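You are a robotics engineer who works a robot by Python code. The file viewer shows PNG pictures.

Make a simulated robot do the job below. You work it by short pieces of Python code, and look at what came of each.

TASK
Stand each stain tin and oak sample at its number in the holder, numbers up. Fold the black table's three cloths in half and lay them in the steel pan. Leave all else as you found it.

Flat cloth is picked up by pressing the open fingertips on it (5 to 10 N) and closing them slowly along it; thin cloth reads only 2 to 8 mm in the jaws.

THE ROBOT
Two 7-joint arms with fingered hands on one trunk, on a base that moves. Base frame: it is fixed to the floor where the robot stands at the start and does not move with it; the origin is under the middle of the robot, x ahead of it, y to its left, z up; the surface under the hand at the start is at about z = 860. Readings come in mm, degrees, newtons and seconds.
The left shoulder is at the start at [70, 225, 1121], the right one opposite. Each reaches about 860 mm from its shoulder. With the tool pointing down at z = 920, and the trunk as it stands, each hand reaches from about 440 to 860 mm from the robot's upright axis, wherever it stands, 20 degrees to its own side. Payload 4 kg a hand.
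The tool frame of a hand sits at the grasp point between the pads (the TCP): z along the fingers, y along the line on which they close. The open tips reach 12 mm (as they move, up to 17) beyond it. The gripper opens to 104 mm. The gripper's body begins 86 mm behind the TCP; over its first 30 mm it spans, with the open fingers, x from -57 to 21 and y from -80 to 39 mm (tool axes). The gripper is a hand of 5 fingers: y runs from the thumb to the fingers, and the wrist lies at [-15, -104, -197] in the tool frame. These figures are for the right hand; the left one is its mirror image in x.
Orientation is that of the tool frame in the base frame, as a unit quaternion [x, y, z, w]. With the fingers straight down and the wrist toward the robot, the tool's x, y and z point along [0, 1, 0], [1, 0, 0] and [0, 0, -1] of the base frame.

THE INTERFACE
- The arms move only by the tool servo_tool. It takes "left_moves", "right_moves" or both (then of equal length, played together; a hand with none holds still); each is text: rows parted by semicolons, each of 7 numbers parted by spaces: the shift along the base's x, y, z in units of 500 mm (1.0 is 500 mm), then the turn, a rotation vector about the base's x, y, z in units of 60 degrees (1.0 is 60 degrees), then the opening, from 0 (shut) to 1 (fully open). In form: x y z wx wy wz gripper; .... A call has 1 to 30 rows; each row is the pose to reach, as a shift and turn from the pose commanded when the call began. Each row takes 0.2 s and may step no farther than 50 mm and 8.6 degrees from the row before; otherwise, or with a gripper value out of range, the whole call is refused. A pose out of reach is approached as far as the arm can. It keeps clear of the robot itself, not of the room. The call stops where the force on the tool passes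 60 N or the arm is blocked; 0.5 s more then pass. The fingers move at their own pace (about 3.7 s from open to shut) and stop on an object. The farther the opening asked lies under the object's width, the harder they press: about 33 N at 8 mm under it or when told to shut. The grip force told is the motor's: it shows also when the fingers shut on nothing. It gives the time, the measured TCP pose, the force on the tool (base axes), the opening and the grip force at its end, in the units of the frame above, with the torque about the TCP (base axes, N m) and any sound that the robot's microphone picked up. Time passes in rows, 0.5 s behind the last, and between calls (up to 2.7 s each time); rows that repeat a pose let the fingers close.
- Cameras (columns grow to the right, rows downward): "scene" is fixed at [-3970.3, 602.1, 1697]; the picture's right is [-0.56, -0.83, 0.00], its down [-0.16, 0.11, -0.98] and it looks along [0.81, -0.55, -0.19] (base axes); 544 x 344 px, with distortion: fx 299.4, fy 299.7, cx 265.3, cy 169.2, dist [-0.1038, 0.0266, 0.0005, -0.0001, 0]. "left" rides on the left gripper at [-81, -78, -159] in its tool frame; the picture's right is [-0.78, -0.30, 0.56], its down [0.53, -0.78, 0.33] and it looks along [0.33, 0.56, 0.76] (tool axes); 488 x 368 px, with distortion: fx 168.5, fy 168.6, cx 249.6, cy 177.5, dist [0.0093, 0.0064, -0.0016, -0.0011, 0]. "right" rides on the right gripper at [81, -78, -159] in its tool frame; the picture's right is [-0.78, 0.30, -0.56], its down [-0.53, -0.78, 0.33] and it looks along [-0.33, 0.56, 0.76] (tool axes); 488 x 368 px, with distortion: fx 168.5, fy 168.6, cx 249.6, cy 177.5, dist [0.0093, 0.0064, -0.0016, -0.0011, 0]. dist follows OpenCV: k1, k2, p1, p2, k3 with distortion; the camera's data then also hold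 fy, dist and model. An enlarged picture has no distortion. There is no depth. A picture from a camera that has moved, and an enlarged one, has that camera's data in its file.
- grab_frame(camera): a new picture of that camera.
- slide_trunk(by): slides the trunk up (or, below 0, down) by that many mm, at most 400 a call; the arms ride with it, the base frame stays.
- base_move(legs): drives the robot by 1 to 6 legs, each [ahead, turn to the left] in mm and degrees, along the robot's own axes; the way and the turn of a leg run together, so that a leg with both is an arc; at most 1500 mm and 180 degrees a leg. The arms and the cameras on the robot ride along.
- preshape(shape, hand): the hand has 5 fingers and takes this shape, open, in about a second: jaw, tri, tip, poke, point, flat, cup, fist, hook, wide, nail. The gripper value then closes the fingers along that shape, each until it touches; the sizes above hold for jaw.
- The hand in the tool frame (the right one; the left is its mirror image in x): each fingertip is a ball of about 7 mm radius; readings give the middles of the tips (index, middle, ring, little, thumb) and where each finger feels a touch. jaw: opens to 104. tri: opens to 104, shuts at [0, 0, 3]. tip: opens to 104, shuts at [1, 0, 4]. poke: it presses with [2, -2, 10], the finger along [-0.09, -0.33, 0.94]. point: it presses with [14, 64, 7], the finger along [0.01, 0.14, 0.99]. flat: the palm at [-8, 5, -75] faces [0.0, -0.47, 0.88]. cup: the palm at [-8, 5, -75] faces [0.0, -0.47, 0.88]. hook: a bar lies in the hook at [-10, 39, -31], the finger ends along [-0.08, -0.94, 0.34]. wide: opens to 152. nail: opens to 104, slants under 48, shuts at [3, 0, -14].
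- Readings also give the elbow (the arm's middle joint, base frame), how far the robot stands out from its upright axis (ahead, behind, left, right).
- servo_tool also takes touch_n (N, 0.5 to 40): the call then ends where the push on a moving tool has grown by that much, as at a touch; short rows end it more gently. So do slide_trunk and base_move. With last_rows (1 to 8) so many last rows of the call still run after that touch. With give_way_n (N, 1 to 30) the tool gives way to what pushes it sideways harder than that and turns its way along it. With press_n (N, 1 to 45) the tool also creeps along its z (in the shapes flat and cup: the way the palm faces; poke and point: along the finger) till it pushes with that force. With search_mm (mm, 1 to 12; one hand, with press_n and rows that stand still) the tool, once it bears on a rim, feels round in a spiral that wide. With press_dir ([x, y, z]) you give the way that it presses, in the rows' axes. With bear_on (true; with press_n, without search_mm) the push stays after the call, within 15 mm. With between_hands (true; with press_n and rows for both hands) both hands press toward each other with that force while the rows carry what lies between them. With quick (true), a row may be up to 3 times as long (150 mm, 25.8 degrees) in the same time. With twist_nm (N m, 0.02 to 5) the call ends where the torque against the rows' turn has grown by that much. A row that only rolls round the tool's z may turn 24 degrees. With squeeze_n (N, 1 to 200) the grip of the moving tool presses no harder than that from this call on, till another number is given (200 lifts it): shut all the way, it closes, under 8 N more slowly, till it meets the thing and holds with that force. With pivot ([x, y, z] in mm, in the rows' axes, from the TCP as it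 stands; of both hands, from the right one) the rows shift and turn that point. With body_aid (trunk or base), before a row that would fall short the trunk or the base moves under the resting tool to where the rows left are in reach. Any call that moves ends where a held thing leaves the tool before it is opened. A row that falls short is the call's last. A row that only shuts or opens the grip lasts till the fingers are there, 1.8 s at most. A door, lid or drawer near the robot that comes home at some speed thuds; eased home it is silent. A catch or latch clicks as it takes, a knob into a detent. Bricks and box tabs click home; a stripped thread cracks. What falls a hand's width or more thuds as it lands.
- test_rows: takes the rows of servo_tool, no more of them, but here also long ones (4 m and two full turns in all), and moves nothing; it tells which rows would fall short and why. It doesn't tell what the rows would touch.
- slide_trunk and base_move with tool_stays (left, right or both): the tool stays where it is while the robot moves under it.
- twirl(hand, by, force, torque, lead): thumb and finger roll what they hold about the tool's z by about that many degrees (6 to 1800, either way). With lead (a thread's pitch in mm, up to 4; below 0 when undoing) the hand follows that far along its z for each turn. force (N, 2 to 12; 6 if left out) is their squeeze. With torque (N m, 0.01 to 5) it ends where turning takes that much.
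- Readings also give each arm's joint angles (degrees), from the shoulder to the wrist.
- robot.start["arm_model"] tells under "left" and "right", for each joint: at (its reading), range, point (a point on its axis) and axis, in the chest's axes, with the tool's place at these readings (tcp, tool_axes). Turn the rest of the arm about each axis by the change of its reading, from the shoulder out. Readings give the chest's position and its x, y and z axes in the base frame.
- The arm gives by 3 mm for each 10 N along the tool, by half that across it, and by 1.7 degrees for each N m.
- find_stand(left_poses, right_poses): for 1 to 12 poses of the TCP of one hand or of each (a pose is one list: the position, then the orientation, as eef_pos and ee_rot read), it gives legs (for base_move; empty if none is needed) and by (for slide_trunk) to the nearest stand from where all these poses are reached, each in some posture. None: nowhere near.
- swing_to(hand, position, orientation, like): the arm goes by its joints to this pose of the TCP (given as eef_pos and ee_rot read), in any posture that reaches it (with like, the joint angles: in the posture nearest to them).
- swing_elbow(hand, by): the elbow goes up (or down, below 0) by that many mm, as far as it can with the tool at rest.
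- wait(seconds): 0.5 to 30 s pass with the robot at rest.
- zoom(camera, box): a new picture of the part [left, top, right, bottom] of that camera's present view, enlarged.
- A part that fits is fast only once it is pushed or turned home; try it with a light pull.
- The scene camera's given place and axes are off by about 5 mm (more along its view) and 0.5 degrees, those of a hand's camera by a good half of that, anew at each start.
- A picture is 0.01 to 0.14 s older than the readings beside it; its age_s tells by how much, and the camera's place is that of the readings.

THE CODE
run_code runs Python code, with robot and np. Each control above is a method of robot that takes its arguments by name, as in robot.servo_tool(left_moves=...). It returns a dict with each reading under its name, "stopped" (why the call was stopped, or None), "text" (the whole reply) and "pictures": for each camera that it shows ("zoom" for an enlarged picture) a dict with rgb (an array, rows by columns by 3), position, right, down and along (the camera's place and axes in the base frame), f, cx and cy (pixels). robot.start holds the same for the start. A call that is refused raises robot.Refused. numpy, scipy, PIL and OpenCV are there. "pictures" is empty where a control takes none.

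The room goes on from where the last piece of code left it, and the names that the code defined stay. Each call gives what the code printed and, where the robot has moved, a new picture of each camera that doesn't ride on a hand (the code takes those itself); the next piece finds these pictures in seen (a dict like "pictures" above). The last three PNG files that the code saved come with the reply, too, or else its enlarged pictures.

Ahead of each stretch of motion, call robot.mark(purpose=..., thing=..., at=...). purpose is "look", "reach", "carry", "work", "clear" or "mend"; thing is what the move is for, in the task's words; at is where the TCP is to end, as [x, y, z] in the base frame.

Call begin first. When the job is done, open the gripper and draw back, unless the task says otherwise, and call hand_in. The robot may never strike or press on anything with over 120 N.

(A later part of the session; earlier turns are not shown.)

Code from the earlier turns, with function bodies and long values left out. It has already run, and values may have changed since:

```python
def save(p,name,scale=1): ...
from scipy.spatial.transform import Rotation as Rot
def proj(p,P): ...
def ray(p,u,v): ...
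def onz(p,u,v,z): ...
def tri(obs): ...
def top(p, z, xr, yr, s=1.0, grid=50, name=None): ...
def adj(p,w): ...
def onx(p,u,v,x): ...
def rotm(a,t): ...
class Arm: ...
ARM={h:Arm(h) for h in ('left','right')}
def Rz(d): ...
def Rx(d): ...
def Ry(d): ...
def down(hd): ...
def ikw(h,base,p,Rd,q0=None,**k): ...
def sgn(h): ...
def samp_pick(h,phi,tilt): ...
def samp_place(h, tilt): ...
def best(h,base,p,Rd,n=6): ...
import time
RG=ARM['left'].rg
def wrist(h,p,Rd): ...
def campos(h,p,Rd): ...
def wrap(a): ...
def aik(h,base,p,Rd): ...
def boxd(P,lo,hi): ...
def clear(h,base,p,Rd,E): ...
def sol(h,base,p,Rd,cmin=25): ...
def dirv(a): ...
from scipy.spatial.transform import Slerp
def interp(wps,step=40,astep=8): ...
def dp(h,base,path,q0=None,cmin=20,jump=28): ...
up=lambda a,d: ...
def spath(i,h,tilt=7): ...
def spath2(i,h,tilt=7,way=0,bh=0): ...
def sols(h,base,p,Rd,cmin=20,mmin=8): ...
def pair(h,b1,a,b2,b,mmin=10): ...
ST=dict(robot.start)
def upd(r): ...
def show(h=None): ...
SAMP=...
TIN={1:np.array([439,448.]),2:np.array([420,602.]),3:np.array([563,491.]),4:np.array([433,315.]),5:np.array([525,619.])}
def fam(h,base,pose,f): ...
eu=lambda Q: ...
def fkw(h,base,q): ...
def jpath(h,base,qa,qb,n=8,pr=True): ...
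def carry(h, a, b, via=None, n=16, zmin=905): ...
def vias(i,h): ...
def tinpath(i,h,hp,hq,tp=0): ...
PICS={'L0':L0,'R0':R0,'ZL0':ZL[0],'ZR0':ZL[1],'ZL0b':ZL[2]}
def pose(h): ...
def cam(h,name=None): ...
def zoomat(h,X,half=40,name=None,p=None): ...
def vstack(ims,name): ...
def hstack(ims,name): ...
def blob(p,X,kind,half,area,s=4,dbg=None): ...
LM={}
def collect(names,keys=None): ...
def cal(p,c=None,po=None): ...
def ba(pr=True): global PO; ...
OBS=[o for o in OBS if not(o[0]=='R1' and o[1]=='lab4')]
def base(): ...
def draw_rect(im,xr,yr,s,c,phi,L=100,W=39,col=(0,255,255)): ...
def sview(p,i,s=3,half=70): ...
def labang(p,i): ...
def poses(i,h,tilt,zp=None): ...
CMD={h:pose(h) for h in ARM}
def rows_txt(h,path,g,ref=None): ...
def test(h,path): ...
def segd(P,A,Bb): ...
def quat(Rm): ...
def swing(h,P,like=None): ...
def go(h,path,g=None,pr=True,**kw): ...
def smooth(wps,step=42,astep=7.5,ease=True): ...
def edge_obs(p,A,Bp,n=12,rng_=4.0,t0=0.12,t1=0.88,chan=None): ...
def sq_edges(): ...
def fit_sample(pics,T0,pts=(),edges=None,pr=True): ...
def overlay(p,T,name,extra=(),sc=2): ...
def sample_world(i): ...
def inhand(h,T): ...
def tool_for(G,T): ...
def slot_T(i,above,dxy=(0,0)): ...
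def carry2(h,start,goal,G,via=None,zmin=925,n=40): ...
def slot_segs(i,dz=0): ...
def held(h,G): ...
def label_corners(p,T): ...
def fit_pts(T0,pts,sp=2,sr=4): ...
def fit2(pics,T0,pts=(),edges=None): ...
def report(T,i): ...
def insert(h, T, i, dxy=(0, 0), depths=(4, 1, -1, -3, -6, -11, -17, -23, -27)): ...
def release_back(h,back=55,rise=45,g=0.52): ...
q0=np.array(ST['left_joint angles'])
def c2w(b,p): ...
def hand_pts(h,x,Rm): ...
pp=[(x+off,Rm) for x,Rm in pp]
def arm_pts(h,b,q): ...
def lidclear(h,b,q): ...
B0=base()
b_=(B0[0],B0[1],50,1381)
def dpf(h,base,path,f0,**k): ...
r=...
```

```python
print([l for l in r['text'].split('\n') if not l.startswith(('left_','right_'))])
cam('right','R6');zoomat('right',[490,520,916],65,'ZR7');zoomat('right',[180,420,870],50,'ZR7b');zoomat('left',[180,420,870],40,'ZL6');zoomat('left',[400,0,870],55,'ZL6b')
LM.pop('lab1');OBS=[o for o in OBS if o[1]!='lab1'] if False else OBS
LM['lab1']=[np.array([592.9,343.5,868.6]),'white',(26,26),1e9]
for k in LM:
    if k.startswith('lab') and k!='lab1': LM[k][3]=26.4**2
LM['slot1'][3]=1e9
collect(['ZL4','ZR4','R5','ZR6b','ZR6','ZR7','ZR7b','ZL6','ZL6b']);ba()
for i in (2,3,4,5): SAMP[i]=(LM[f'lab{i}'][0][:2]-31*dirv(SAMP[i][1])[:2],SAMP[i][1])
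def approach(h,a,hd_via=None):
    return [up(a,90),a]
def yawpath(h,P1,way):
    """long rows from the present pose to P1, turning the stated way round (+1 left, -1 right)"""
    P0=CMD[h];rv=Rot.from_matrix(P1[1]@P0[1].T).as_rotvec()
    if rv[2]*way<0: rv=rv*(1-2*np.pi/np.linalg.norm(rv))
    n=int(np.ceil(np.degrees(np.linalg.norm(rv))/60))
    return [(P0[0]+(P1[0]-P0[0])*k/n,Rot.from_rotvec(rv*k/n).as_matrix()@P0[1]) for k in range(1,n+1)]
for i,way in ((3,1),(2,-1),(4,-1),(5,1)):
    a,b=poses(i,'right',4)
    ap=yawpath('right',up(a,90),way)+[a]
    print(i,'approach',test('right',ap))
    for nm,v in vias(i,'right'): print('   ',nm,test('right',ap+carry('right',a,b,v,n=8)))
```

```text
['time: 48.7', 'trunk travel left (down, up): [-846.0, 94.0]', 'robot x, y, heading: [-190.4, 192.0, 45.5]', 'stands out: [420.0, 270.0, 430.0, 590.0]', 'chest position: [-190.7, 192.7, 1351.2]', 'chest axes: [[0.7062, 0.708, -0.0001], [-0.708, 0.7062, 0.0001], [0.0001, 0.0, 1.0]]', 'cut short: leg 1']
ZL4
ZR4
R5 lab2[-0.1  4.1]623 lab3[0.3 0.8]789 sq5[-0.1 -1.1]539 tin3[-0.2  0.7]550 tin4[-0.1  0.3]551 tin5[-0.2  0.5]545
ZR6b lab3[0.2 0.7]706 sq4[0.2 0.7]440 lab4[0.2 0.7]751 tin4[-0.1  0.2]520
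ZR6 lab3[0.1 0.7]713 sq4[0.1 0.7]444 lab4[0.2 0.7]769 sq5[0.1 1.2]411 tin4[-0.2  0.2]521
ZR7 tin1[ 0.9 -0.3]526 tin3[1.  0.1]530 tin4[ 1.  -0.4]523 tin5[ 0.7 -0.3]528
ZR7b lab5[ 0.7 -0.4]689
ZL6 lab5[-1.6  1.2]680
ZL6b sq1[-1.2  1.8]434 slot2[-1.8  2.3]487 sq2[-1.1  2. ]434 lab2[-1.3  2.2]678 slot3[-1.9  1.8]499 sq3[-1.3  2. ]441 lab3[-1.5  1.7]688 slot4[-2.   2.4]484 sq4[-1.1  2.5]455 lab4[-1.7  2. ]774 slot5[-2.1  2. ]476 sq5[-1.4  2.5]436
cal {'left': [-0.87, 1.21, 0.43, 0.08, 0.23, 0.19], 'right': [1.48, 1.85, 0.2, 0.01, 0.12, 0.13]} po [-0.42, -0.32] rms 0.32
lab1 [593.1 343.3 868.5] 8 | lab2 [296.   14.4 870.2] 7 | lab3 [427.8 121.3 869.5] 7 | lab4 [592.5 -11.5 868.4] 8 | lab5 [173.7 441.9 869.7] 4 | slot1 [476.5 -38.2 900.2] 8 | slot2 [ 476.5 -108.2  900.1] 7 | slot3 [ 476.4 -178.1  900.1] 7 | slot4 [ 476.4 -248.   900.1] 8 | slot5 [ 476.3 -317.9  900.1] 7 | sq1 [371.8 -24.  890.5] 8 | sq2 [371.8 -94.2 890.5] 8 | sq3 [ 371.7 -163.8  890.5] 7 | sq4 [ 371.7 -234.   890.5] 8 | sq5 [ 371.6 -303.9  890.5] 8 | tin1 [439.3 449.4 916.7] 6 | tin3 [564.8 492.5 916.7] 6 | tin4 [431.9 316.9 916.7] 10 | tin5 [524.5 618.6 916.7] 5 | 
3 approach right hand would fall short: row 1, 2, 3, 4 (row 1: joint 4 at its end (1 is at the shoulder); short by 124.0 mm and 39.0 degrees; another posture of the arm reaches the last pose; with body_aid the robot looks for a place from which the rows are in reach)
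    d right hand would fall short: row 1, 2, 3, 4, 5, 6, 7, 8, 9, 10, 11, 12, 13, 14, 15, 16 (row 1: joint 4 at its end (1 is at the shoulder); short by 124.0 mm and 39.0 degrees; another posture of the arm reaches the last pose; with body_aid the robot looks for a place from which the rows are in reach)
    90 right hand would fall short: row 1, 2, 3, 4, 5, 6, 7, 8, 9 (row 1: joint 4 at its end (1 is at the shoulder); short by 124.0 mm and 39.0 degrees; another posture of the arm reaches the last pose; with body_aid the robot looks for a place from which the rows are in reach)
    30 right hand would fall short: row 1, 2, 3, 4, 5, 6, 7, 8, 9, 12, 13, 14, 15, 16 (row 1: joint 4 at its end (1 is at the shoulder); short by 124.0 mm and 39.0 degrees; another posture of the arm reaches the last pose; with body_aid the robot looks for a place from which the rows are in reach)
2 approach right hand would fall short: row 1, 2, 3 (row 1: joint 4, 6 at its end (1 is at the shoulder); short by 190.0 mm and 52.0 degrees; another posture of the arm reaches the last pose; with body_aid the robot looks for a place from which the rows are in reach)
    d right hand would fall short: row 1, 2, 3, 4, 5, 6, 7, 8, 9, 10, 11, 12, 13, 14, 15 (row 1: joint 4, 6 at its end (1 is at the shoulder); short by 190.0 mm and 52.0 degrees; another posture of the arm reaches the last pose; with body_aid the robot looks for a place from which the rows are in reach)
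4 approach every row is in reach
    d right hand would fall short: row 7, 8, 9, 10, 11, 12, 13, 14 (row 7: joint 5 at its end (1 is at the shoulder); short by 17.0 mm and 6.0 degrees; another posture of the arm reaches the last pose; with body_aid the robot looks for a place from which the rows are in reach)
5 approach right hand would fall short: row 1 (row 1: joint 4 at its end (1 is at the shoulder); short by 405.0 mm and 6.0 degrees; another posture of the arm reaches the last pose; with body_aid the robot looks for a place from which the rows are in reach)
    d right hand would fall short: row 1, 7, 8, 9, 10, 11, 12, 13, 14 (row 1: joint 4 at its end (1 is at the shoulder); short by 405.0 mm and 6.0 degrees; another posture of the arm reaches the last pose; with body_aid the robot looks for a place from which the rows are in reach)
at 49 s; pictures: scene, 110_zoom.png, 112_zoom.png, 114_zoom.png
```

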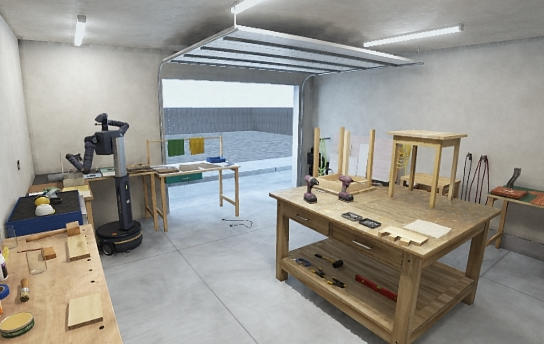

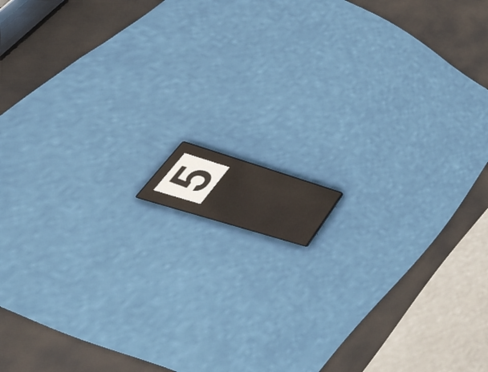

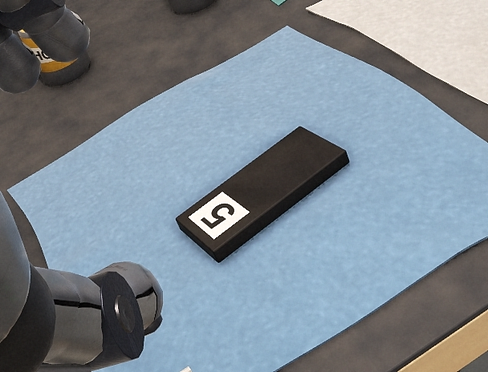

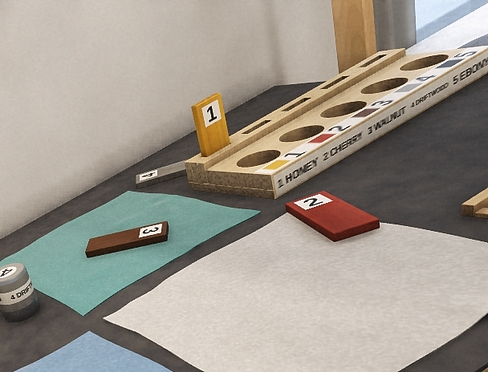

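```python
def wpath(h,P0,P1,way=None,n=8,bulge=(0,0,0),ease=1.0):
    rv=Rot.from_matrix(P1[1]@P0[1].T).as_rotvec()
    if way and rv[2]*way<0: rv=rv*(1-2*np.pi/np.linalg.norm(rv))
    W0,W1=wrist(h,*P0),wrist(h,*P1);out=[]
    for s in np.linspace(0,1,n+1)[1:]:
        Rm=Rot.from_rotvec(rv*s**ease).as_matrix()@P0[1];W=W0+(W1-W0)*s+4*s*(1-s)*np.array(bulge,float)
        out.append((W-wrist(h,np.zeros(3),Rm),Rm))
    return out
a,b=poses(3,'right',4)
for bulge in [(0,0,0),(60,0,0),(100,-30,0),(100,60,0)]:
    ap=wpath('right',CMD['right'],up(a,90),1,6,bulge)+[a]
    print(bulge,test('right',ap),[p[0].round() for p in ap])
    for nm,v in vias(3,'right')[1:2]: print('   ',nm,test('right',ap+carry('right',a,b,v,n=8)))
```

```text
(0, 0, 0) right hand would fall short: row 4, 5, 6, 7 (row 4: joint 7 at its end (1 is at the shoulder); short by 69.0 mm and 23.0 degrees; another posture of the arm reaches the last pose; with body_aid the robot looks for a place from which the rows are in reach) [array([ 297.,  230., 1273.]), array([ 331.,  235., 1211.]), array([ 356.,  229., 1150.]), array([ 376.,  208., 1088.]), array([ 398.,  171., 1025.]), array([428., 121., 962.]), array([428., 121., 872.])]
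    90 right hand would fall short: row 4, 5, 6, 7, 8, 9, 10, 11, 12 (row 4: joint 7 at its end (1 is at the shoulder); short by 69.0 mm and 23.0 degrees; another posture of the arm reaches the last pose; with body_aid the robot looks for a place from which the rows are in reach)
(60, 0, 0) right hand would fall short: row 3, 4, 5, 6, 7 (row 3: joint 7 at its end (1 is at the shoulder); short by 17.0 mm and 6.0 degrees; another posture of the arm reaches the last pose; with body_aid the robot looks for a place from which the rows are in reach) [array([ 330.,  230., 1273.]), array([ 384.,  235., 1211.]), array([ 416.,  229., 1150.]), array([ 429.,  208., 1088.]), array([ 432.,  171., 1025.]), array([428., 121., 962.]), array([428., 121., 872.])]
    90 right hand would fall short: row 3, 4, 5, 6, 7, 8, 9, 10, 11, 12, 13 (row 3: joint 7 at its end (1 is at the shoulder); short by 17.0 mm and 6.0 degrees; another posture of the arm reaches the last pose; with body_aid the robot looks for a place from which the rows are in reach)
(100, -30, 0) right hand would fall short: row 3, 4, 5, 6, 7 (row 3: joint 7 at its end (1 is at the shoulder); short by 36.0 mm and 11.0 degrees; another posture of the arm reaches the last pose; with body_aid the robot looks for a place from which the rows are in reach) [array([ 352.,  213., 1273.]), array([ 420.,  209., 1211.]), array([ 456.,  199., 1150.]), array([ 465.,  181., 1088.]), array([ 454.,  155., 1025.]), array([428., 121., 962.]), array([428., 121., 872.])]
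    90 right hand would fall short: row 3, 4, 5, 6, 7, 8, 9, 10, 11, 12, 13 (row 3: joint 7 at its end (1 is at the shoulder); short by 36.0 mm and 11.0 degrees; another posture of the arm reaches the last pose; with body_aid the robot looks for a place from which the rows are in reach)
(100, 60, 0) right hand would fall short: row 3, 4, 5, 6, 7 (row 3: joint 7 at its end (1 is at the shoulder); short by 12.0 mm and 4.0 degrees; another posture of the arm reaches the last pose; with body_aid the robot looks for a place from which the rows are in reach) [array([ 352.,  263., 1273.]), array([ 420.,  289., 1211.]), array([ 456.,  289., 1150.]), array([ 465.,  261., 1088.]), array([ 454.,  205., 1025.]), array([428., 121., 962.]), array([428., 121., 872.])]
    90 right hand would fall short: row 3, 4, 5, 6, 7, 8, 9, 10, 11, 12, 13 (row 3: joint 7 at its end (1 is at the shoulder); short by 12.0 mm and 4.0 degrees; another posture of the arm reaches the last pose; with body_aid the robot looks for a place from which the rows are in reach)
at 49 s; pictures: scene
```

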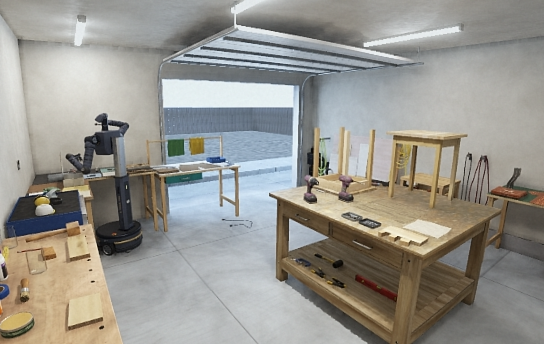

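```python
def emu(h,b,q,path,k0=0.02,w=None):
    B=Rz(b[2]);o=np.array([b[0],b[1],b[3]]);A=ARM[h];q=np.array(q,float);out=[]
    x,Rm,_=fkw(h,b,q);mid=RG.mean(1);hw=(RG[:,1]-RG[:,0])/2
    for p,Rd in interp([(x,Rm)]+list(path),step=8,astep=2)[1:]:
        p=B.T@(p-o);Rd=B.T@Rd
        for it in range(2):
            x,Rm,ps,axs=A.fk(q);e=np.r_[(p-x)/300,Rot.from_matrix(Rd@Rm.T).as_rotvec()];J=np.r_[np.cross(axs,x-ps).T/300,axs.T]
            Jp=J.T@np.linalg.inv(J@J.T+1e-4*np.eye(6));u=(q-mid)/hw
            dq=Jp@e+(np.eye(7)-Jp@J)@(-k0*np.sign(u)*np.maximum(np.abs(u)-0.75,0)*10)
            q=np.clip(q+np.degrees(dq),RG[:,0],RG[:,1])
        out.append(np.r_[q,np.linalg.norm(p-A.fk(q)[0]),B@ps[3]+o])
    return np.array(out)
BL=(-190.9,192.6,-52.1,1350)
for k0 in (0,0.02): print(emu('left',BL,q0,pp[1:],k0)[-1].round(),'real [85.8 71 -123.7 128.8 18 11.4 57.6]')
B0=base();qr=np.array(ST['right_joint angles'])
print(emu('right',B0,qr,wpath('right',CMD['right'],up(a,90),1,6)+[a])[::12].round())
Q,E,m=sols('right',B0,*up(a,70),mmin=5)
for q,e in zip(Q[::3],E[::3]):
    o=emu('right',B0,q,[a]+carry('right',a,b,vias(3,'right')[1][1]))
    X=np.array([fkw('right',B0,qr+(q-qr)*f)[0] for f in np.linspace(0,1,9)])
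    print(q.round(),e.round(),'dev',segd(X,X[0],X[-1]).max().round(),'-> err',o[:,7].max().round(),o[-1,:7].round(),np.minimum(o[:,:7]-RG[:,0],RG[:,1]-o[:,:7]).min().round())
```

```text
[  87.   71. -125.  129.   21.   11.   55.    0.  347.  367. 1332.] real [85.8 71 -123.7 128.8 18 11.4 57.6]
[  86.   71. -124.  129.   18.   11.   57.    0.  346.  368. 1330.] real [85.8 71 -123.7 128.8 18 11.4 57.6]
[[ 144.   70.  -99.  142.  -82.  114.  -75.    0.  290.  -73. 1456.]
 [ 139.   85. -110.  143. -101.   95. -107.    0.  276. -122. 1383.]
 [ 129.   96. -115.  138. -107.   74. -139.    0.  246. -156. 1333.]
 [ 117.  100. -117.  128.  -98.   55. -172.    3.  228. -171. 1324.]
 [ 116.   96. -127.  112.  -74.   49. -172.   34.  241. -160. 1331.]
 [  76.   83.  -97.   85.  -49.   58. -172.   65.  289. -106. 1337.]
 [  26.   54.  -14.   57.  -90.   95. -172.   80.  280.  -25. 1181.]]
[  94.   76. -139.   75.  150.  -60. -128.] [ 308.  -76. 1343.] dev 338.0 -> err 1169.0 [ -66.  -23. -147.    2. -164. -115.  172.] 0.0
[  64.   80.  -99.   75.  137.  -64. -121.] [ 294.  -95. 1314.] dev 345.0 -> err 1169.0 [ -66.  -23. -147.    2. -164. -115.  172.] 0.0
[  27.   78.  -53.   75.  126.  -70. -116.] [ 279. -108. 1282.] dev 354.0 -> err 1169.0 [ -66.  -23. -147.    2. -164. -115.  172.] 0.0
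[   9.   73.  -26.   75.  115.  -76. -112.] [ 264. -112. 1248.] dev 364.0 -> err 0.0 [ 12.  -5.  92.  84. 122. -11. -47.] 9.0
[   3.   66.  -11.   75.  105.  -84. -109.] [ 249. -109. 1214.] dev 375.0 -> err 0.0 [ 12.  -5.  92.  84. 122. -11. -47.] 18.0
[   2.   59.    0.   75.   96.  -91. -108.] [ 235.  -98. 1181.] dev 387.0 -> err 0.0 [ 12.  -5.  92.  84. 122. -11. -47.] 18.0
[   3.   52.    9.   75.   87.  -98. -107.] [ 223.  -80. 1150.] dev 399.0 -> err 0.0 [ 12.  -5.  92.  84. 122. -11. -47.] 18.0
[   5.   45.   17.   75.   77. -106. -109.] [ 213.  -56. 1124.] dev 413.0 -> err 0.0 [ 12.  -5.  92.  84. 121. -11. -47.] 11.0
[ 74.  11. 111.  75. 103. 106.  -4.] [ 291.  244. 1255.] dev 408.0 -> err 155.0 [156. 107. 134.  84. 162.  91.  67.] 0.0
[ 80.  14. 120.  75.  93.  98.  -5.] [ 305.  235. 1289.] dev 431.0 -> err 155.0 [156. 107. 134.  84. 162.  91.  67.] 0.0
[ 87.  18. 128.  75.  84.  91.  -5.] [ 318.  220. 1321.] dev 454.0 -> err 155.0 [156. 107. 134.  84. 162.  91.  67.] 0.0
[ 92.  22. 135.  75.  75.  84.  -4.] [ 328.  197. 1349.] dev 478.0 -> err 155.0 [156. 107. 134.  84. 162.  91.  67.] 0.0
[  94.   76. -139.   75.  -30.   60.   52.] [ 308.  -76. 1343.] dev 112.0 -> err 29.0 [-11.  75. -63.  84. 164.  92.  71.] 0.0
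[ 64.  80. -99.  75. -43.  64.  59.] [ 294.  -95. 1314.] dev 120.0 -> err 29.0 [-11.  75. -63.  84. 164.  92.  71.] 0.0
[ 27.  78. -53.  75. -54.  70.  64.] [ 279. -108. 1282.] dev 132.0 -> err 22.0 [-23.  73. -47.  84. 162.  91.  67.] 0.0
[  9.  73. -26.  75. -65.  76.  68.] [ 264. -112. 1248.] dev 146.0 -> err 2.0 [-37.  66. -24.  84. 153.  88.  59.] 0.0
[  3.  66. -11.  75. -75.  84.  71.] [ 249. -109. 1214.] dev 162.0 -> err 0.0 [  6.  -5.  85.  84. -23.   7. 104.] 17.0
[  2.  59.   0.  75. -84.  91.  72.] [ 235.  -98. 1181.] dev 178.0 -> err 0.0 [  8.  -5.  87.  84. -35.   8. 114.] 18.0
[  3.  52.   9.  75. -93.  98.  73.] [ 223.  -80. 1150.] dev 194.0 -> err 0.0 [  9.  -5.  89.  84. -46.   9. 123.] 18.0
[   5.   45.   17.   75. -103.  106.   71.] [ 213.  -56. 1124.] dev 209.0 -> err 0.0 [ 10.  -5.  90.  84. -51.   9. 128.] 11.0
at 49 s; pictures: none, as the robot has not moved
```

```python
def emu(h,b,q,path,k0=0.02,step=14,astep=3.5):
    B=Rz(b[2]);o=np.array([b[0],b[1],b[3]]);A=ARM[h];q=np.array(q,float);out=[]
    x,Rm,_=fkw(h,b,q);mid=RG.mean(1);hw=(RG[:,1]-RG[:,0])/2;k0=k0*step/8
    for pw,Rw in interp([(x,Rm)]+list(path),step=step,astep=astep)[1:]:
        p=B.T@(pw-o);Rd=B.T@Rw
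        for it in range(2):
            x,Rm,ps,axs=A.fk(q);D=Rd@Rm.T;e=np.r_[(p-x)/300,0.5*np.array([D[2,1]-D[1,2],D[0,2]-D[2,0],D[1,0]-D[0,1]])];J=np.r_[np.cross(axs,x-ps).T/300,axs.T]
            Jp=J.T@np.linalg.inv(J@J.T+1e-4*np.eye(6));u=(q-mid)/hw
            dq=Jp@e+(np.eye(7)-Jp@J)@(-k0*np.sign(u)*np.maximum(np.abs(u)-0.75,0)*10)
            q=np.clip(q+np.degrees(dq),RG[:,0],RG[:,1])
        err=np.linalg.norm(e)*300;out.append(np.r_[q,err,B@ps[3]+o])
        if err>25: break
    return np.array(out)
def emu_eval(h,b,q,path):
    o=emu(h,b,q,path);Q=o[:,:7]
    mg=np.minimum(Q-RG[:,0],RG[:,1]-Q).min(1)
    cl=min(clear(h,b,*fkw(h,b,r[:7])[:2],r[8:][None])[0] for r in o[::4])
    return dict(ok=o[:,7].max()<=25,mg=mg[min(6,len(mg)-1):].min(),cl=cl,q=Q[-1],len=np.linalg.norm(np.diff(np.r_[[q],Q],axis=0),axis=1).sum(),o=o)
def orient_path(Rs):
    ang=np.r_[0,np.cumsum([Rot.from_matrix(y@x.T).magnitude()+1e-6 for x,y in zip(Rs[:-1],Rs[1:])])]
    return Slerp(ang/ang[-1],Rot.from_matrix(np.array(Rs))),np.degrees(ang[-1])
def yaws(h0,h1,h='right',tilt=4):
    n=int(abs(h1-h0)//60)+1;return [down(h0+(h1-h0)*k/n)@Ry(-sgn(h)*tilt) for k in range(n+1)]
STAND={1}
def envclear(h,x,Rm,extra=None):
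    H=np.r_[hand_pts(h,x,Rm),[x]];rad=np.array([8,8,12,12,15,15,22,45,8])
    if extra is not None: H=np.r_[H,x+extra@Rm.T];rad=np.r_[rad,np.zeros(len(extra))]
    c=[boxd(H,[358,-357,0],[460,2,891]),boxd(H,[458,-357,0],[495,2,901]),688-H[:,0],H[:,2]-860]
    c+=[boxd(H,[470,LM[f'slot{i}'][0][1]-20,0],[483,LM[f'slot{i}'][0][1]+20,972]) for i in STAND]
    c+=[boxd(H,[*(TIN[i]-22),0],[*(TIN[i]+22),917]) for i in TIN]
    return (np.minimum.reduce(c)-rad).min()
def free_path(h,P0,P1,Rs,mode,lift,n=14,bulge=(0,0,0)):
    sl,ang=orient_path([P0[1]]+list(Rs)+[P1[1]]);out=[]
    W0,W1=wrist(h,*P0),wrist(h,*P1)
    for s in np.linspace(0,1,n+1)[1:]:
        Rm=sl(s).as_matrix();bb=4*s*(1-s)*(np.array(bulge,float)+[0,0,lift])
        pt=P0[0]+(P1[0]-P0[0])*s;pw=W0+(W1-W0)*s-wrist(h,np.zeros(3),Rm)
        p=pt*(1-mode)+pw*mode;p[2]=max(p[2],pt[2]-10*4*s*(1-s)) if mode<1 else max(p[2],min(P0[0][2],P1[0][2]))
        out.append((p+bb,Rm))
    return out
def via_sets(i):
    hd=wrap(SAMP[i][1]-90);o=[('d',[])]
    for hv in (90,30,-40):
        for w in (0,-360,360):
            if 30<abs(hd+w-hv)<200: o.append((f'{hv}/{w}',yaws(hd+w,hv)[1:]))
    return o
CS=np.array([[-81,v,w] for v in(-20,20) for w in (6,14)],float)
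def carry_opts(i):
    a,b=poses(i,'right',4);A=up(a,70 if i==4 else 35);Bq=up(b,42)
    for nm,v in via_sets(i):
        for mode in (0,0.5):
            for lift in (30,60,100):
                pth=free_path('right',A,Bq,v,mode,lift)
                if min(envclear('right',*P,extra=CS) for P in pth[1:-1])>10: yield (nm,mode,lift),[a,A]+pth+[b];break
def appr_opts(i,P0,first=False):
    a,b=poses(i,'right',4);A=up(a,70);hd=wrap(SAMP[i][1]-90)
    vs=[(nm,v[::-1]) for nm,v in via_sets(i)] if not first else [(str(w),yaws(2,hd+w)[1:-1]) for w in (0,-360,360) if abs(hd+w)<240]
    for nm,v in vs:
        for mode in ((0,0.5) if not first else (1,)):
          for bulge in ([(0,0,0)] if not first else [(0,0,0),(80,0,0),(60,80,0)]):
            for lift in (0,30,60,100):
                pth=free_path('right',P0,A,v,mode,lift,bulge=bulge)
                if min(envclear('right',*P) for P in pth)>12: yield (nm,mode,lift,bulge),pth+[a];break
t=time.time();TIN={i:LM[f'tin{i}'][0][:2] for i in range(1,6)}
for i in (2,3,4,5):
    CO=list(carry_opts(i));print(i,len(CO))
    for nm,pth in appr_opts(i,CMD['right'],True):
        e=emu_eval('right',B0,qr,pth)
        if not e['ok']: continue
        print('  ap',nm,round(e['mg']),round(e['cl']),e['q'].round())
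        for n2,p2 in CO:
            e2=emu_eval('right',B0,e['q'],p2)
            if e2['ok']: print('        c',n2,round(e2['mg']),round(e2['cl']),round(e2['len']),e2['q'].round())
print(time.time()-t)
```

```text
2 6
  ap ('0', 1, 0, (60, 80, 0)) 1 154 [  64.   78. -117.  104. -100.   77.    9.]
3 9
4 6
  ap ('0', 1, 0, (0, 0, 0)) 0 136 [  65.   69. -114.   62. -125.   48.  -72.]
  ap ('0', 1, 0, (80, 0, 0)) 3 136 [  65.   69. -114.   62. -125.   48.  -72.]
  ap ('0', 1, 0, (60, 80, 0)) 7 136 [  64.   70. -113.   62. -125.   48.  -72.]
5 6
  ap ('0', 1, 0, (0, 0, 0)) 0 118 [  74.   10. -126.   98. -136.   88.  -35.]
  ap ('0', 1, 0, (80, 0, 0)) 2 119 [  73.   11. -125.   98. -137.   89.  -36.]
  ap ('0', 1, 0, (60, 80, 0)) 5 100 [  74.   11. -125.   98. -136.   88.  -36.]
0.8246090412139893
at 49 s; pictures: none, as the robot has not moved
```

```python
t=time.time();GOOD={};COs={i:list(carry_opts(i)) for i in (2,3,4,5)}
for i in (2,3,4,5):
    a,b=poses(i,'right',4);Q,E,m=sols('right',B0,*a,mmin=5);GOOD[i]=[]
    for q in Q[::3]:
        bs=None
        for n2,p2 in COs[i]:
            e2=emu_eval('right',B0,q,p2)
            if e2['ok'] and e2['cl']>10:
                sc=min(e2['mg'],14)*10-e2['len']*0.3
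                if bs is None or sc>bs[0]: bs=(sc,n2,e2)
        if bs: GOOD[i].append((q,bs));print(i,q.round(),bs[1],round(bs[2]['mg']),round(bs[2]['cl']),round(bs[2]['len']),bs[2]['q'].round())
print(time.time()-t)
```

```text
2 [ 57. -18. 109. 104. -90. -64.  77.] ('d', 0.5, 60) 4 11 200 [  8. -12.  78.  89.  27.   9.  51.]
2 [ 66. -14. 119. 104. -97. -54.  78.] ('d', 0.5, 60) 5 11 209 [  7. -12.  78.  89.  31.  10.  48.]
2 [  74.   -9.  128.  104. -106.  -44.   80.] ('-40/0', 0.5, 60) 10 63 305 [ 42.  -5. 122.  89.  87. -36. -43.]
2 [  80.   -3.  137.  104. -118.  -35.   86.] ('-40/0', 0.5, 60) 11 64 323 [ 42.  -5. 123.  89.  87. -36. -43.]
2 [  57.  -18.  109.  104.   90.   64. -103.] ('90/360', 0, 60) 0 36 320 [161. 112. 138.  89. 158.  97.  55.]
2 [  66.  -14.  119.  104.   83.   54. -102.] ('90/360', 0, 60) 0 36 318 [161. 112. 138.  89. 158.  97.  55.]
2 [  74.   -9.  128.  104.   74.   44. -100.] ('90/360', 0, 60) 0 36 320 [161. 112. 138.  89. 158.  97.  55.]
2 [ 80.  -3. 137. 104.  62.  35. -94.] ('90/360', 0, 60) 0 36 325 [161. 112. 138.  89. 158.  97.  55.]
3 [   9.   37.   19.   64.   65. -104. -119.] ('90/0', 0.5, 30) 17 36 281 [-10.  -0.  65.  84.  76.  17.  22.]
3 [  12.   31.   28.   64.   54. -109. -123.] ('90/0', 0.5, 30) 11 36 271 [ 18.  -4. 100.  84. 104. -17. -36.]
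3 [  62.   71. -110.   64.  149.  -59. -133.] ('d', 0.5, 100) 20 64 222 [  30.   75. -115.   84.   -1.  -94.  -98.]
3 [  43.   72.  -82.   64.  136.  -63. -127.] ('d', 0.5, 100) 20 64 201 [  20.   76. -102.   84.   -4.  -93. -101.]
3 [  26.   69.  -55.   64.  124.  -68. -122.] ('d', 0.5, 100) 20 64 190 [   2.   76.  -80.   84.   -9.  -93. -106.]
3 [  15.   65.  -35.   64.  113.  -74. -119.] ('d', 0.5, 100) 21 64 192 [ -15.   75.  -58.   84.  -15.  -92. -110.]
3 [   9.   59.  -19.   64.  102.  -80. -117.] ('d', 0.5, 100) 22 64 219 [ -30.   70.  -36.   84.  -22.  -90. -116.]
3 [   6.   53.   -7.   64.   92.  -87. -116.] ('90/0', 0.5, 30) 18 36 226 [ 12.  -5.  92.  84. 123. -11. -48.]
3 [   6.   47.    4.   64.   82.  -93. -116.] ('90/0', 0.5, 30) 18 36 224 [ 13.  -5.  93.  84. 118. -12. -44.]
3 [   7.   41.   13.   64.   72. -100. -118.] ('90/0', 0.5, 30) 17 36 249 [ 17.  -4.  99.  84. 106. -16. -37.]
3 [  10.   35.   22.   64. -119.  106.   60.] ('90/0', 0.5, 30) 15 36 245 [ 13.  -5.  94.  84. -64.  12. 137.]
3 [ 57.  11. 102.  64. 125. 109.   4.] ('d', 0.5, 100) 9 31 258 [ 10.  -5.  90.  84. 131.  -9. -54.]
3 [ 63.  12. 111.  64. 114. 103.   1.] ('d', 0.5, 100) 14 32 257 [ 10.  -5.  89.  84. 132.  -9. -55.]
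3 [ 68.  15. 120.  64. 104.  97.  -1.] ('d', 0.5, 100) 14 32 254 [ 10.  -5.  89.  84. 133.  -9. -55.]
3 [ 74.  18. 129.  64.  94.  91.  -2.] ('d', 0.5, 100) 14 32 258 [  9.  -5.  89.  84. 133.  -9. -56.]
3 [ 79.  23. 137.  64.  84.  84.  -2.] ('d', 0.5, 100) 13 32 267 [  9.  -5.  89.  84. 133.  -9. -56.]
3 [  9.  59. -19.  64. -78.  80.  63.] ('90/0', 0.5, 30) 17 36 239 [  7.  -5.  86.  84. -27.   7. 108.]
3 [  6.  53.  -7.  64. -88.  87.  64.] ('90/0', 0.5, 30) 18 36 220 [ 10.  -5.  89.  84. -47.   9. 125.]
3 [  6.  47.   4.  64. -98.  93.  64.] ('90/0', 0.5, 30) 18 36 220 [ 11.  -5.  91.  84. -53.  10. 129.]
3 [   7.   41.   13.   64. -108.  100.   62.] ('90/0', 0.5, 30) 18 36 228 [ 11.  -5.  92.  84. -57.  10. 132.]
4 [ 10.  38.  18.  62.  -3. -70.  60.] ('d', 0.5, 30) 26 64 164 [ -2.   4.  84.  76. -14.   7. 103.]
4 [ 13.  32.  27.  62. -10. -69.  53.] ('d', 0.5, 30) 26 64 153 [-3.  4. 82. 76. -0.  7. 92.]
4 [ 17.  27.  35.  62. -18. -67.  46.] ('d', 0.5, 30) 26 63 149 [-4.  4. 80. 76. 13.  7. 80.]
4 [ 21.  22.  44.  62. -26. -65.  40.] ('d', 0.5, 30) 26 63 150 [-6.  5. 79. 76. 25.  7. 69.]
4 [ 26.  18.  53.  62. -33. -62.  34.] ('d', 0.5, 30) 25 62 158 [-7.  5. 77. 76. 38.  8. 58.]
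4 [ 31.  15.  62.  62. -40. -58.  28.] ('d', 0.5, 30) 25 61 172 [-10.   6.  74.  76.  53.  10.  47.]
4 [ 37.  13.  71.  62. -47. -54.  22.] ('d', 0.5, 30) 25 61 200 [-15.   7.  67.  76.  70.  15.  35.]
4 [ 42.  11.  80.  62. -54. -49.  17.] ('d', 0, 30) 27 64 199 [ 17.   6. 108.  76.  93. -24. -27.]
4 [ 49.  11.  89.  62. -61. -43.  12.] ('d', 0, 30) 28 64 191 [ 23.   8. 116.  76.  85. -31. -27.]
4 [ 55.  11.  98.  62. -68. -38.   8.] ('d', 0.5, 30) 29 64 191 [ 25.   9. 118.  76.  83. -33. -28.]
4 [ 61.  12. 108.  62. -75. -32.   5.] ('d', 0.5, 30) 26 64 198 [ 27.  10. 120.  76.  81. -35. -28.]
4 [ 66.  15. 117.  62. -83. -25.   2.] ('d', 0.5, 30) 25 64 207 [ 28.  11. 122.  76.  80. -36. -29.]
4 [ 72.  18. 126.  62. -93. -19.   1.] ('d', 0.5, 30) 25 64 219 [ 28.  11. 122.  76.  79. -37. -29.]
4 [  77.   22.  134.   62. -107.  -13.    6.] ('d', 0.5, 30) 16 64 247 [ 29.  11. 123.  76.  78. -37. -29.]
4 [  9.  55. -13.  62.  21. -67.  80.] ('d', 0.5, 30) 26 63 241 [  2.   4.  89.  76. -46.   9. 131.]
4 [  8.  49.  -1.  62.  13. -68.  73.] ('d', 0.5, 30) 26 64 211 [  2.   4.  88.  76. -43.   9. 128.]
4 [  8.  43.   9.  62.   5. -69.  67.] ('d', 0.5, 30) 26 64 183 [ -0.   4.  86.  76. -29.   8. 117.]
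4 [  17.   64.  -37.   62. -147.   62.  -90.] ('30/0', 0, 30) 26 36 320 [  3.  77. -90.  76.  -8. -85. -95.]
4 [  11.   59.  -21.   62. -154.   65.  -96.] ('30/0', 0, 30) 23 36 337 [  17.   77. -107.   76.   -4.  -86.  -92.]
5 [  29.   17.  -70.   98.   -3. -105.  100.] ('d', 0.5, 30) 2 60 370 [ -4.  13.  89.  65. -39.  12. 130.]
5 [  20.   13.  -60.   98.  -13. -104.   91.] ('d', 0.5, 30) 6 55 325 [ -5.  13.  89.  65. -37.  12. 128.]
5 [  13.    8.  -50.   98.  -22. -101.   82.] ('d', 0.5, 30) 11 52 299 [ -5.  13.  89.  65. -36.  12. 128.]
5 [  7.   2. -42.  98. -31. -97.  73.] ('d', 0.5, 30) 11 42 280 [ -5.  13.  89.  65. -36.  12. 128.]
5 [  1.  -5. -34.  98. -39. -92.  65.] ('d', 0.5, 30) 11 22 267 [ -5.  13.  89.  65. -35.  12. 127.]
5 [ 13.   8. -50.  98. 158. 101. -98.] ('d', 0.5, 30) 11 44 307 [  4.  14. 100.  65. 111. -19. -32.]
5 [   7.    2.  -42.   98.  149.   97. -107.] ('d', 0.5, 30) 11 27 291 [  3.  13.  99.  65. 113. -18. -33.]
5 [   1.   -5.  -34.   98.  141.   92. -115.] ('d', 0.5, 30) 11 14 280 [  3.  13.  99.  65. 114. -18. -33.]
12.689942121505737
at 49 s; pictures: none, as the robot has not moved
```

```python
def swing_eval(h,b,qa,qb):
    F=[fkw(h,b,qa+(qb-qa)*f) for f in np.linspace(0,1,13)];X=np.array([f[0] for f in F])
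    return segd(X,X[0],X[-1]).max(),min(envclear(h,f[0],f[1]) for f in F),min(clear(h,b,f[0],f[1],f[2][3][None])[0] for f in F)
def best_carry(i,q):
    bs=None
    for n2,p2 in COs[i]:
        e2=emu_eval('right',B0,q,p2)
        if e2['ok'] and e2['cl']>10 and e2['mg']>5:
            c=e2['len']+15*max(0,12-e2['mg'])
            if bs is None or c<bs[0]: bs=(c,n2,e2)
    return bs
t=time.time()
for i in (2,3,4,5):
    for q,bs in GOOD[i]:
        a,b=poses(i,'right',4);qa=emu('right',B0,q,[up(a,110)])[-1,:7];s=swing_eval('right',B0,qr,qa)
        if s[0]<200: print('first',i,qa.round(),np.round(s),round(np.linalg.norm(qa-qr)),round(bs[2]['len']),bs[2]['q'].round())
def next_opts(j,q,i):
    b=poses(j,'right',4)[1];Pb=(b[0]+[-55,0,45],b[1]);q1=emu('right',B0,q,[Pb])[-1,:7];res=[]
    for nm,pth in appr_opts(i,Pb):
        e=emu_eval('right',B0,q1,pth)
        if e['ok'] and e['cl']>10 and e['mg']>5:
            bs=best_carry(i,e['q'])
            if bs: res.append((e['len']+bs[0]+15*max(0,12-e['mg']),nm,e,bs))
    return min(res,key=lambda r:r[0]) if res else None
for j,q in [(3,[10,-5,89,84,-47,9,125]),(4,[3,77,-90,76,-8,-85,-95]),(3,[2,76,-80,84,-9,-93,-106])]:
    for i in (2,3,4,5):
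        if i==j: continue
        r=next_opts(j,np.array(q,float),i)
        print(j,q,'->',i,None if r is None else (round(r[0]),r[1],round(r[2]['mg']),r[2]['q'].round(),r[3][1],round(r[3][2]['mg']),r[3][2]['q'].round()))
print(time.time()-t)
```

```text
first 3 [  4.  49.  17.  80. -97. 107.  77.] [187. 101. 142.] 244 245 [ 13.  -5.  94.  84. -64.  12. 137.]
first 3 [  2.  72. -11.  80. -68.  82.  74.] [142. 101. 142.] 233 239 [  7.  -5.  86.  84. -27.   7. 108.]
first 3 [ -0.  65.   1.  80. -78.  90.  76.] [157. 101. 142.] 239 220 [ 10.  -5.  89.  84. -47.   9. 125.]
first 3 [  0.  59.   7.  80. -84.  96.  77.] [167. 101. 142.] 241 220 [ 11.  -5.  91.  84. -53.  10. 129.]
first 3 [  2.  55.  12.  80. -90. 101.  77.] [176. 101. 142.] 243 228 [ 11.  -5.  92.  84. -57.  10. 132.]
first 4 [  21.   80.  -40.   78. -136.   70.  -89.] [167.  26. 136.] 168 320 [  3.  77. -90.  76.  -8. -85. -95.]
first 4 [  12.   77.  -27.   78. -139.   73.  -91.] [175.  26. 136.] 180 337 [  17.   77. -107.   76.   -4.  -86.  -92.]
3 [10, -5, 89, 84, -47, 9, 125] -> 2 None
3 [10, -5, 89, 84, -47, 9, 125] -> 4 (392, ('d', 0.5, 60, (0, 0, 0)), 22, array([  8.,  46.,   5.,  62.,   9., -69.,  69.]), ('d', 0.5, 30), 26, array([  1.,   4.,  87.,  76., -36.,   8., 123.]))
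3 [10, -5, 89, 84, -47, 9, 125] -> 5 None
4 [3, 77, -90, 76, -8, -85, -95] -> 2 None
4 [3, 77, -90, 76, -8, -85, -95] -> 3 (376, ('d', 0, 30, (0, 0, 0)), 24, array([  26.,   70.,  -56.,   64.,  124.,  -68., -122.]), ('d', 0.5, 100), 20, array([   3.,   76.,  -81.,   84.,   -9.,  -93., -105.]))
4 [3, 77, -90, 76, -8, -85, -95] -> 5 None
3 [2, 76, -80, 84, -9, -93, -106] -> 2 None
3 [2, 76, -80, 84, -9, -93, -106] -> 4 None
3 [2, 76, -80, 84, -9, -93, -106] -> 5 None
2.5958902835845947
at 49 s; pictures: none, as the robot has not moved
```

```python
a,b=poses(3,'right',4)
robot.mark(purpose='reach',thing='oak sample 3',at=[float(x) for x in a[0]])
r=swing('right',up(a,110),[1,68,-5,80,-73,86,75])
q=np.array(ST['right_joint angles']);q1=emu('right',B0,q,[a])[-1,:7];bs=best_carry(3,q1);print(q1.round(),bs[1],bs[2]['mg'],bs[2]['cl'],bs[2]['q'].round())
pth=dict(COs[3])[bs[1]];print(test('right',pth))
cam('right','R8');z=zoomat('right',LM['lab3'][0],50,'ZR8');save(PICS['R8'],'r.png',2);collect(['ZR8'])
```

```text
right pos [428.1, 120.5, 981.4] F [-0.2, -1.6, -0.9] gap 102.3 gf 0.0 q [0.4, 69.3, -5.9, 79.5, -72.4, 85.5, 74.5] elb [250.0, -120.0, 1233.0]
t 53.9 base [-190.4, 192.0, 45.4] chest [-190.7, 192.5, 1352.0] stopped None
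[  7.  57. -15.  64. -81.  82.  64.] ('90/0', 0.5, 30) 17.52405796895914 35.79301054668019 [  7.  -5.  87.  84. -33.   7. 112.]
right hand would fall short: row 14, 15, 16, 17 (row 14: the arm is stretched; short by 28.0 mm and 226.0 degrees; another posture of the arm reaches the last pose; with body_aid the robot looks for a place from which the rows are in reach)
ZR8 lab3[-0.4  1.2]687
at 54 s; pictures: scene, r.png
```

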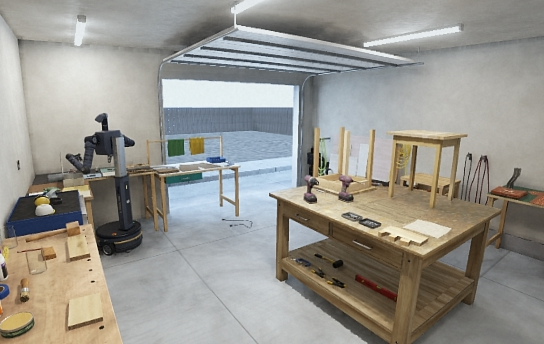

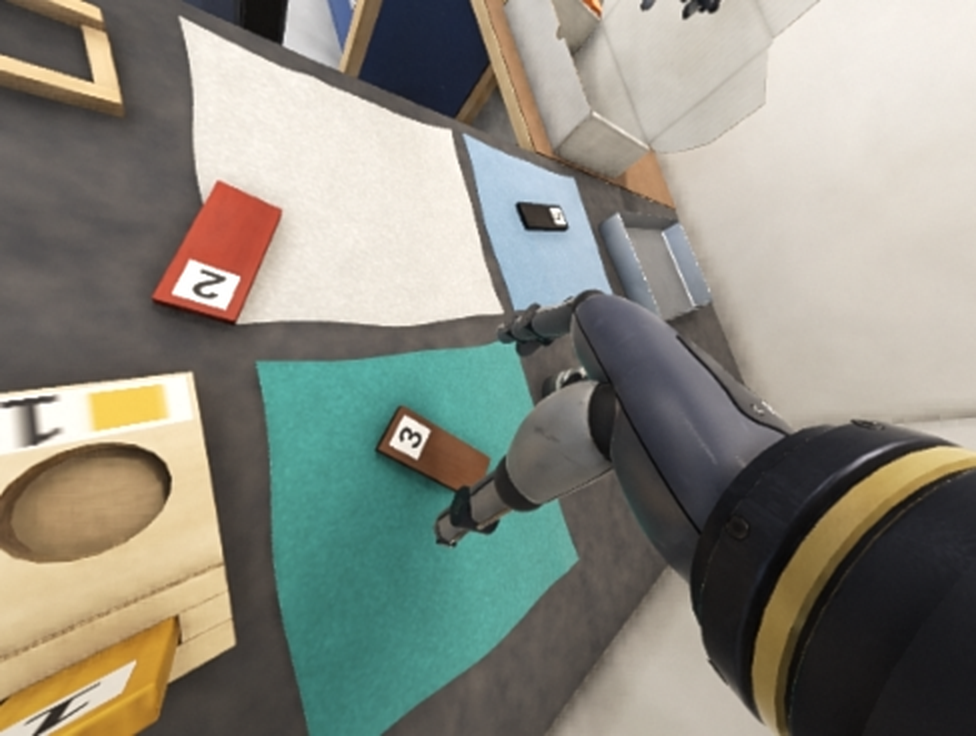

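```python
def rotvecs(h,path,ref=None):
    p0,Ra=CMD[h] if ref is None else ref;prev=np.zeros(3);out=[]
    for p,Rm in path:
        rv=Rot.from_matrix(Rm@Ra.T).as_rotvec();n=np.linalg.norm(rv)
        if n>1e-6:
            alt=rv*(1-2*np.pi/n)
            if np.linalg.norm(alt-prev)<np.linalg.norm(rv-prev): rv=alt
        out.append(rv);prev=rv
    return np.degrees(out)
def rows_txt(h,path,g,ref=None):
    p0,Ra=CMD[h] if ref is None else ref
    if np.isscalar(g): g=[g]*len(path)
    return '; '.join(' '.join(f'{x:.5f}' for x in np.r_[(np.array(p,float)-p0)/500,rv/60,gg]) for (p,Rm),rv,gg in zip(path,rotvecs(h,path,ref),g))
print(test('right',pth),np.linalg.norm(rotvecs('right',pth),axis=1))
ba(False)
SAMP[3]=(LM['lab3'][0][:2]-31*dirv(SAMP[3][1])[:2]+[-0.2,0.6],SAMP[3][1]);print(LM['lab3'][0],labang(PICS['ZR8'],3))
a,b=poses(3,'right',4);a[0][2]=874.2
path=[up(a,d) for d in (95,78,60,45,32,22,14,8,3,0.5,0)]
r=go('right',path,0.5);print(ST['right_fingertips'])
z=zoomat('right',LM['lab3'][0],45);save(z,'z.png',2)
```

```text
every row is in reach [  0.    0.   16.2  32.4  48.1  60.8  74.8  89.4 104.4 119.6 135.  150.5 166.  181.6 197.1 212.6 212.6]
[427.5 121.6 869.7] -133.58498874339915
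right pos [427.0, 121.6, 873.7] F [0.9, -0.2, -0.5] gap 52.1 gf 0.0 q [7.5, 58.1, -15.4, 64.8, -80.3, 81.9, 63.7] elb [244.0, -83.0, 1177.0]
t 56.3 base [-190.4, 192.0, 45.4] chest [-190.7, 192.6, 1351.9] stopped None
["right joints allow a turn about the tool's z of: [70.0, -200.0]"]
[[8.3, 32.2, 3.4], [-9.2, 33.2, 2.8], [-25.6, -6.8, -55.2], [-36.6, -8.8, -61.8], [0.2, -34.6, 3.3]]
at 56 s; pictures: scene, z.png
```

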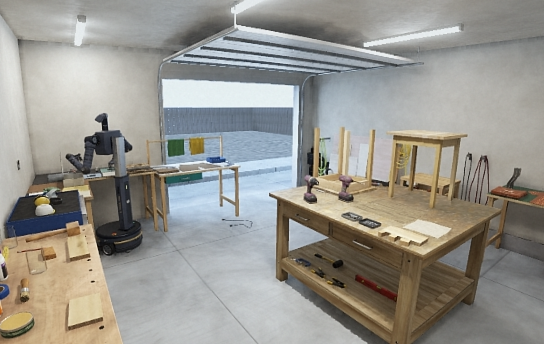

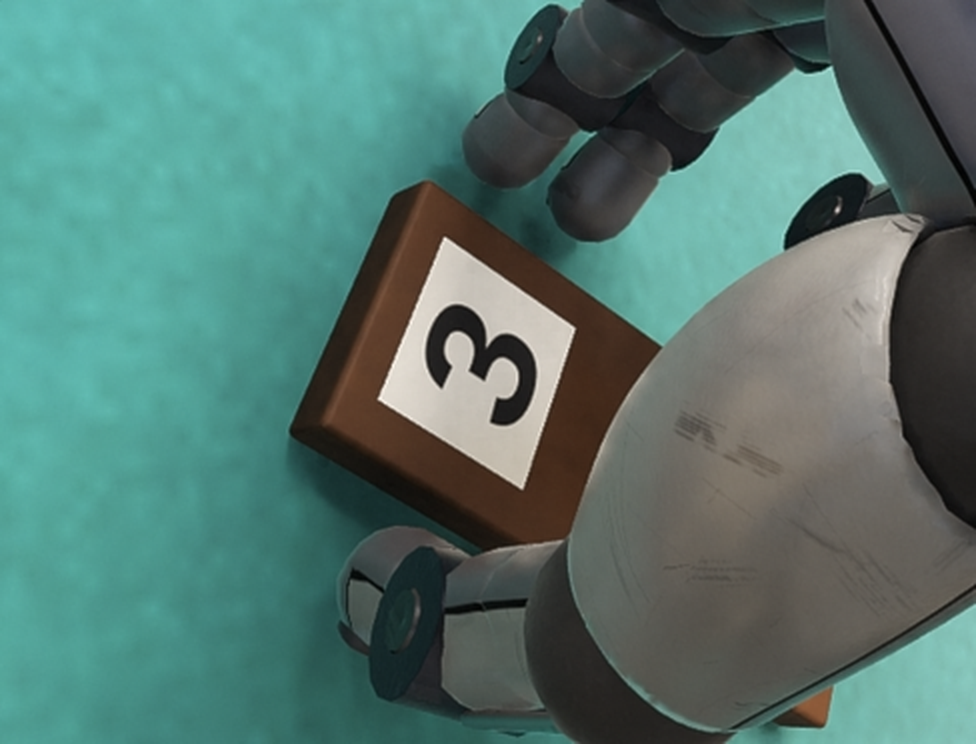

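```python
a=(a[0]-[0,0,1.5],a[1])
r=go('right',[a,a,a],[0.5,0.2,0.2],squeeze_n=14);print(ST['right_fingertips'])
pg=pose('right')
robot.mark(purpose='carry',thing='oak sample 3',at=[470,-178,955])
if 30<ST['right_finger_gap']<42:
    r=go('right',[up(a,8),up(a,22),up(a,35)]);print(ST['right_fingertips'])
X,Rm=sample_world(3);T0=(X+pose('right')[0]-pg[0],Rm)
z=cal(zoomat('right',T0[0]-20*Rm[:,0],50,'H4'));T=fit2([z],T0);overlay(z,T,'a.png')
save(zoomat('left',[430,120,880],35),'l.png',2)
```

```text
right pos [427.2, 121.9, 872.8] F [0.1, -1.6, -1.5] gap 33.2 gf 13.9 q [7.7, 57.9, -15.5, 64.5, -80.4, 81.9, 63.6] elb [244.0, -82.0, 1176.0]
t 58.0 base [-190.4, 192.0, 45.4] chest [-190.8, 192.6, 1351.9] stopped None
['right_touch: [[9.3, 19.6, 4.8], [-9.3, 18.7, 4.3], -, -, [-0.4, -21.3, 2.1]]', "right joints allow a turn about the tool's z of: [70.0, -200.0]"]
[[9.2, 23.6, 3.5], [-9.4, 24.1, 3.9], [-24.5, -8.0, -61.8], [-35.7, -8.4, -67.7], [0.0, -26.3, 3.0]]
right pos [427.4, 121.9, 908.1] F [0.6, -0.4, -1.7] gap 33.2 gf 14.4 q [5.2, 62.1, -13.4, 70.6, -77.6, 82.6, 67.6] elb [247.0, -97.0, 1196.1]
t 59.0 base [-190.4, 192.0, 45.4] chest [-190.7, 192.5, 1351.9] stopped None
['right_touch: [[9.0, 19.7, 4.2], [-8.7, 19.2, 4.4], -, -, [0.3, -21.1, 3.1]]', "right joints allow a turn about the tool's z of: [70.0, -210.0]"]
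[[9.2, 23.6, 3.5], [-9.4, 24.1, 3.9], [-24.7, -5.4, -65.4], [-37.2, -5.7, -70.8], [0.0, -26.3, 3.0]]
fit d [0.55, 1.06, -0.08] [-1.5, 0.05, -0.44] rms 0.12
at 59 s; pictures: scene, a.png, l.png
```

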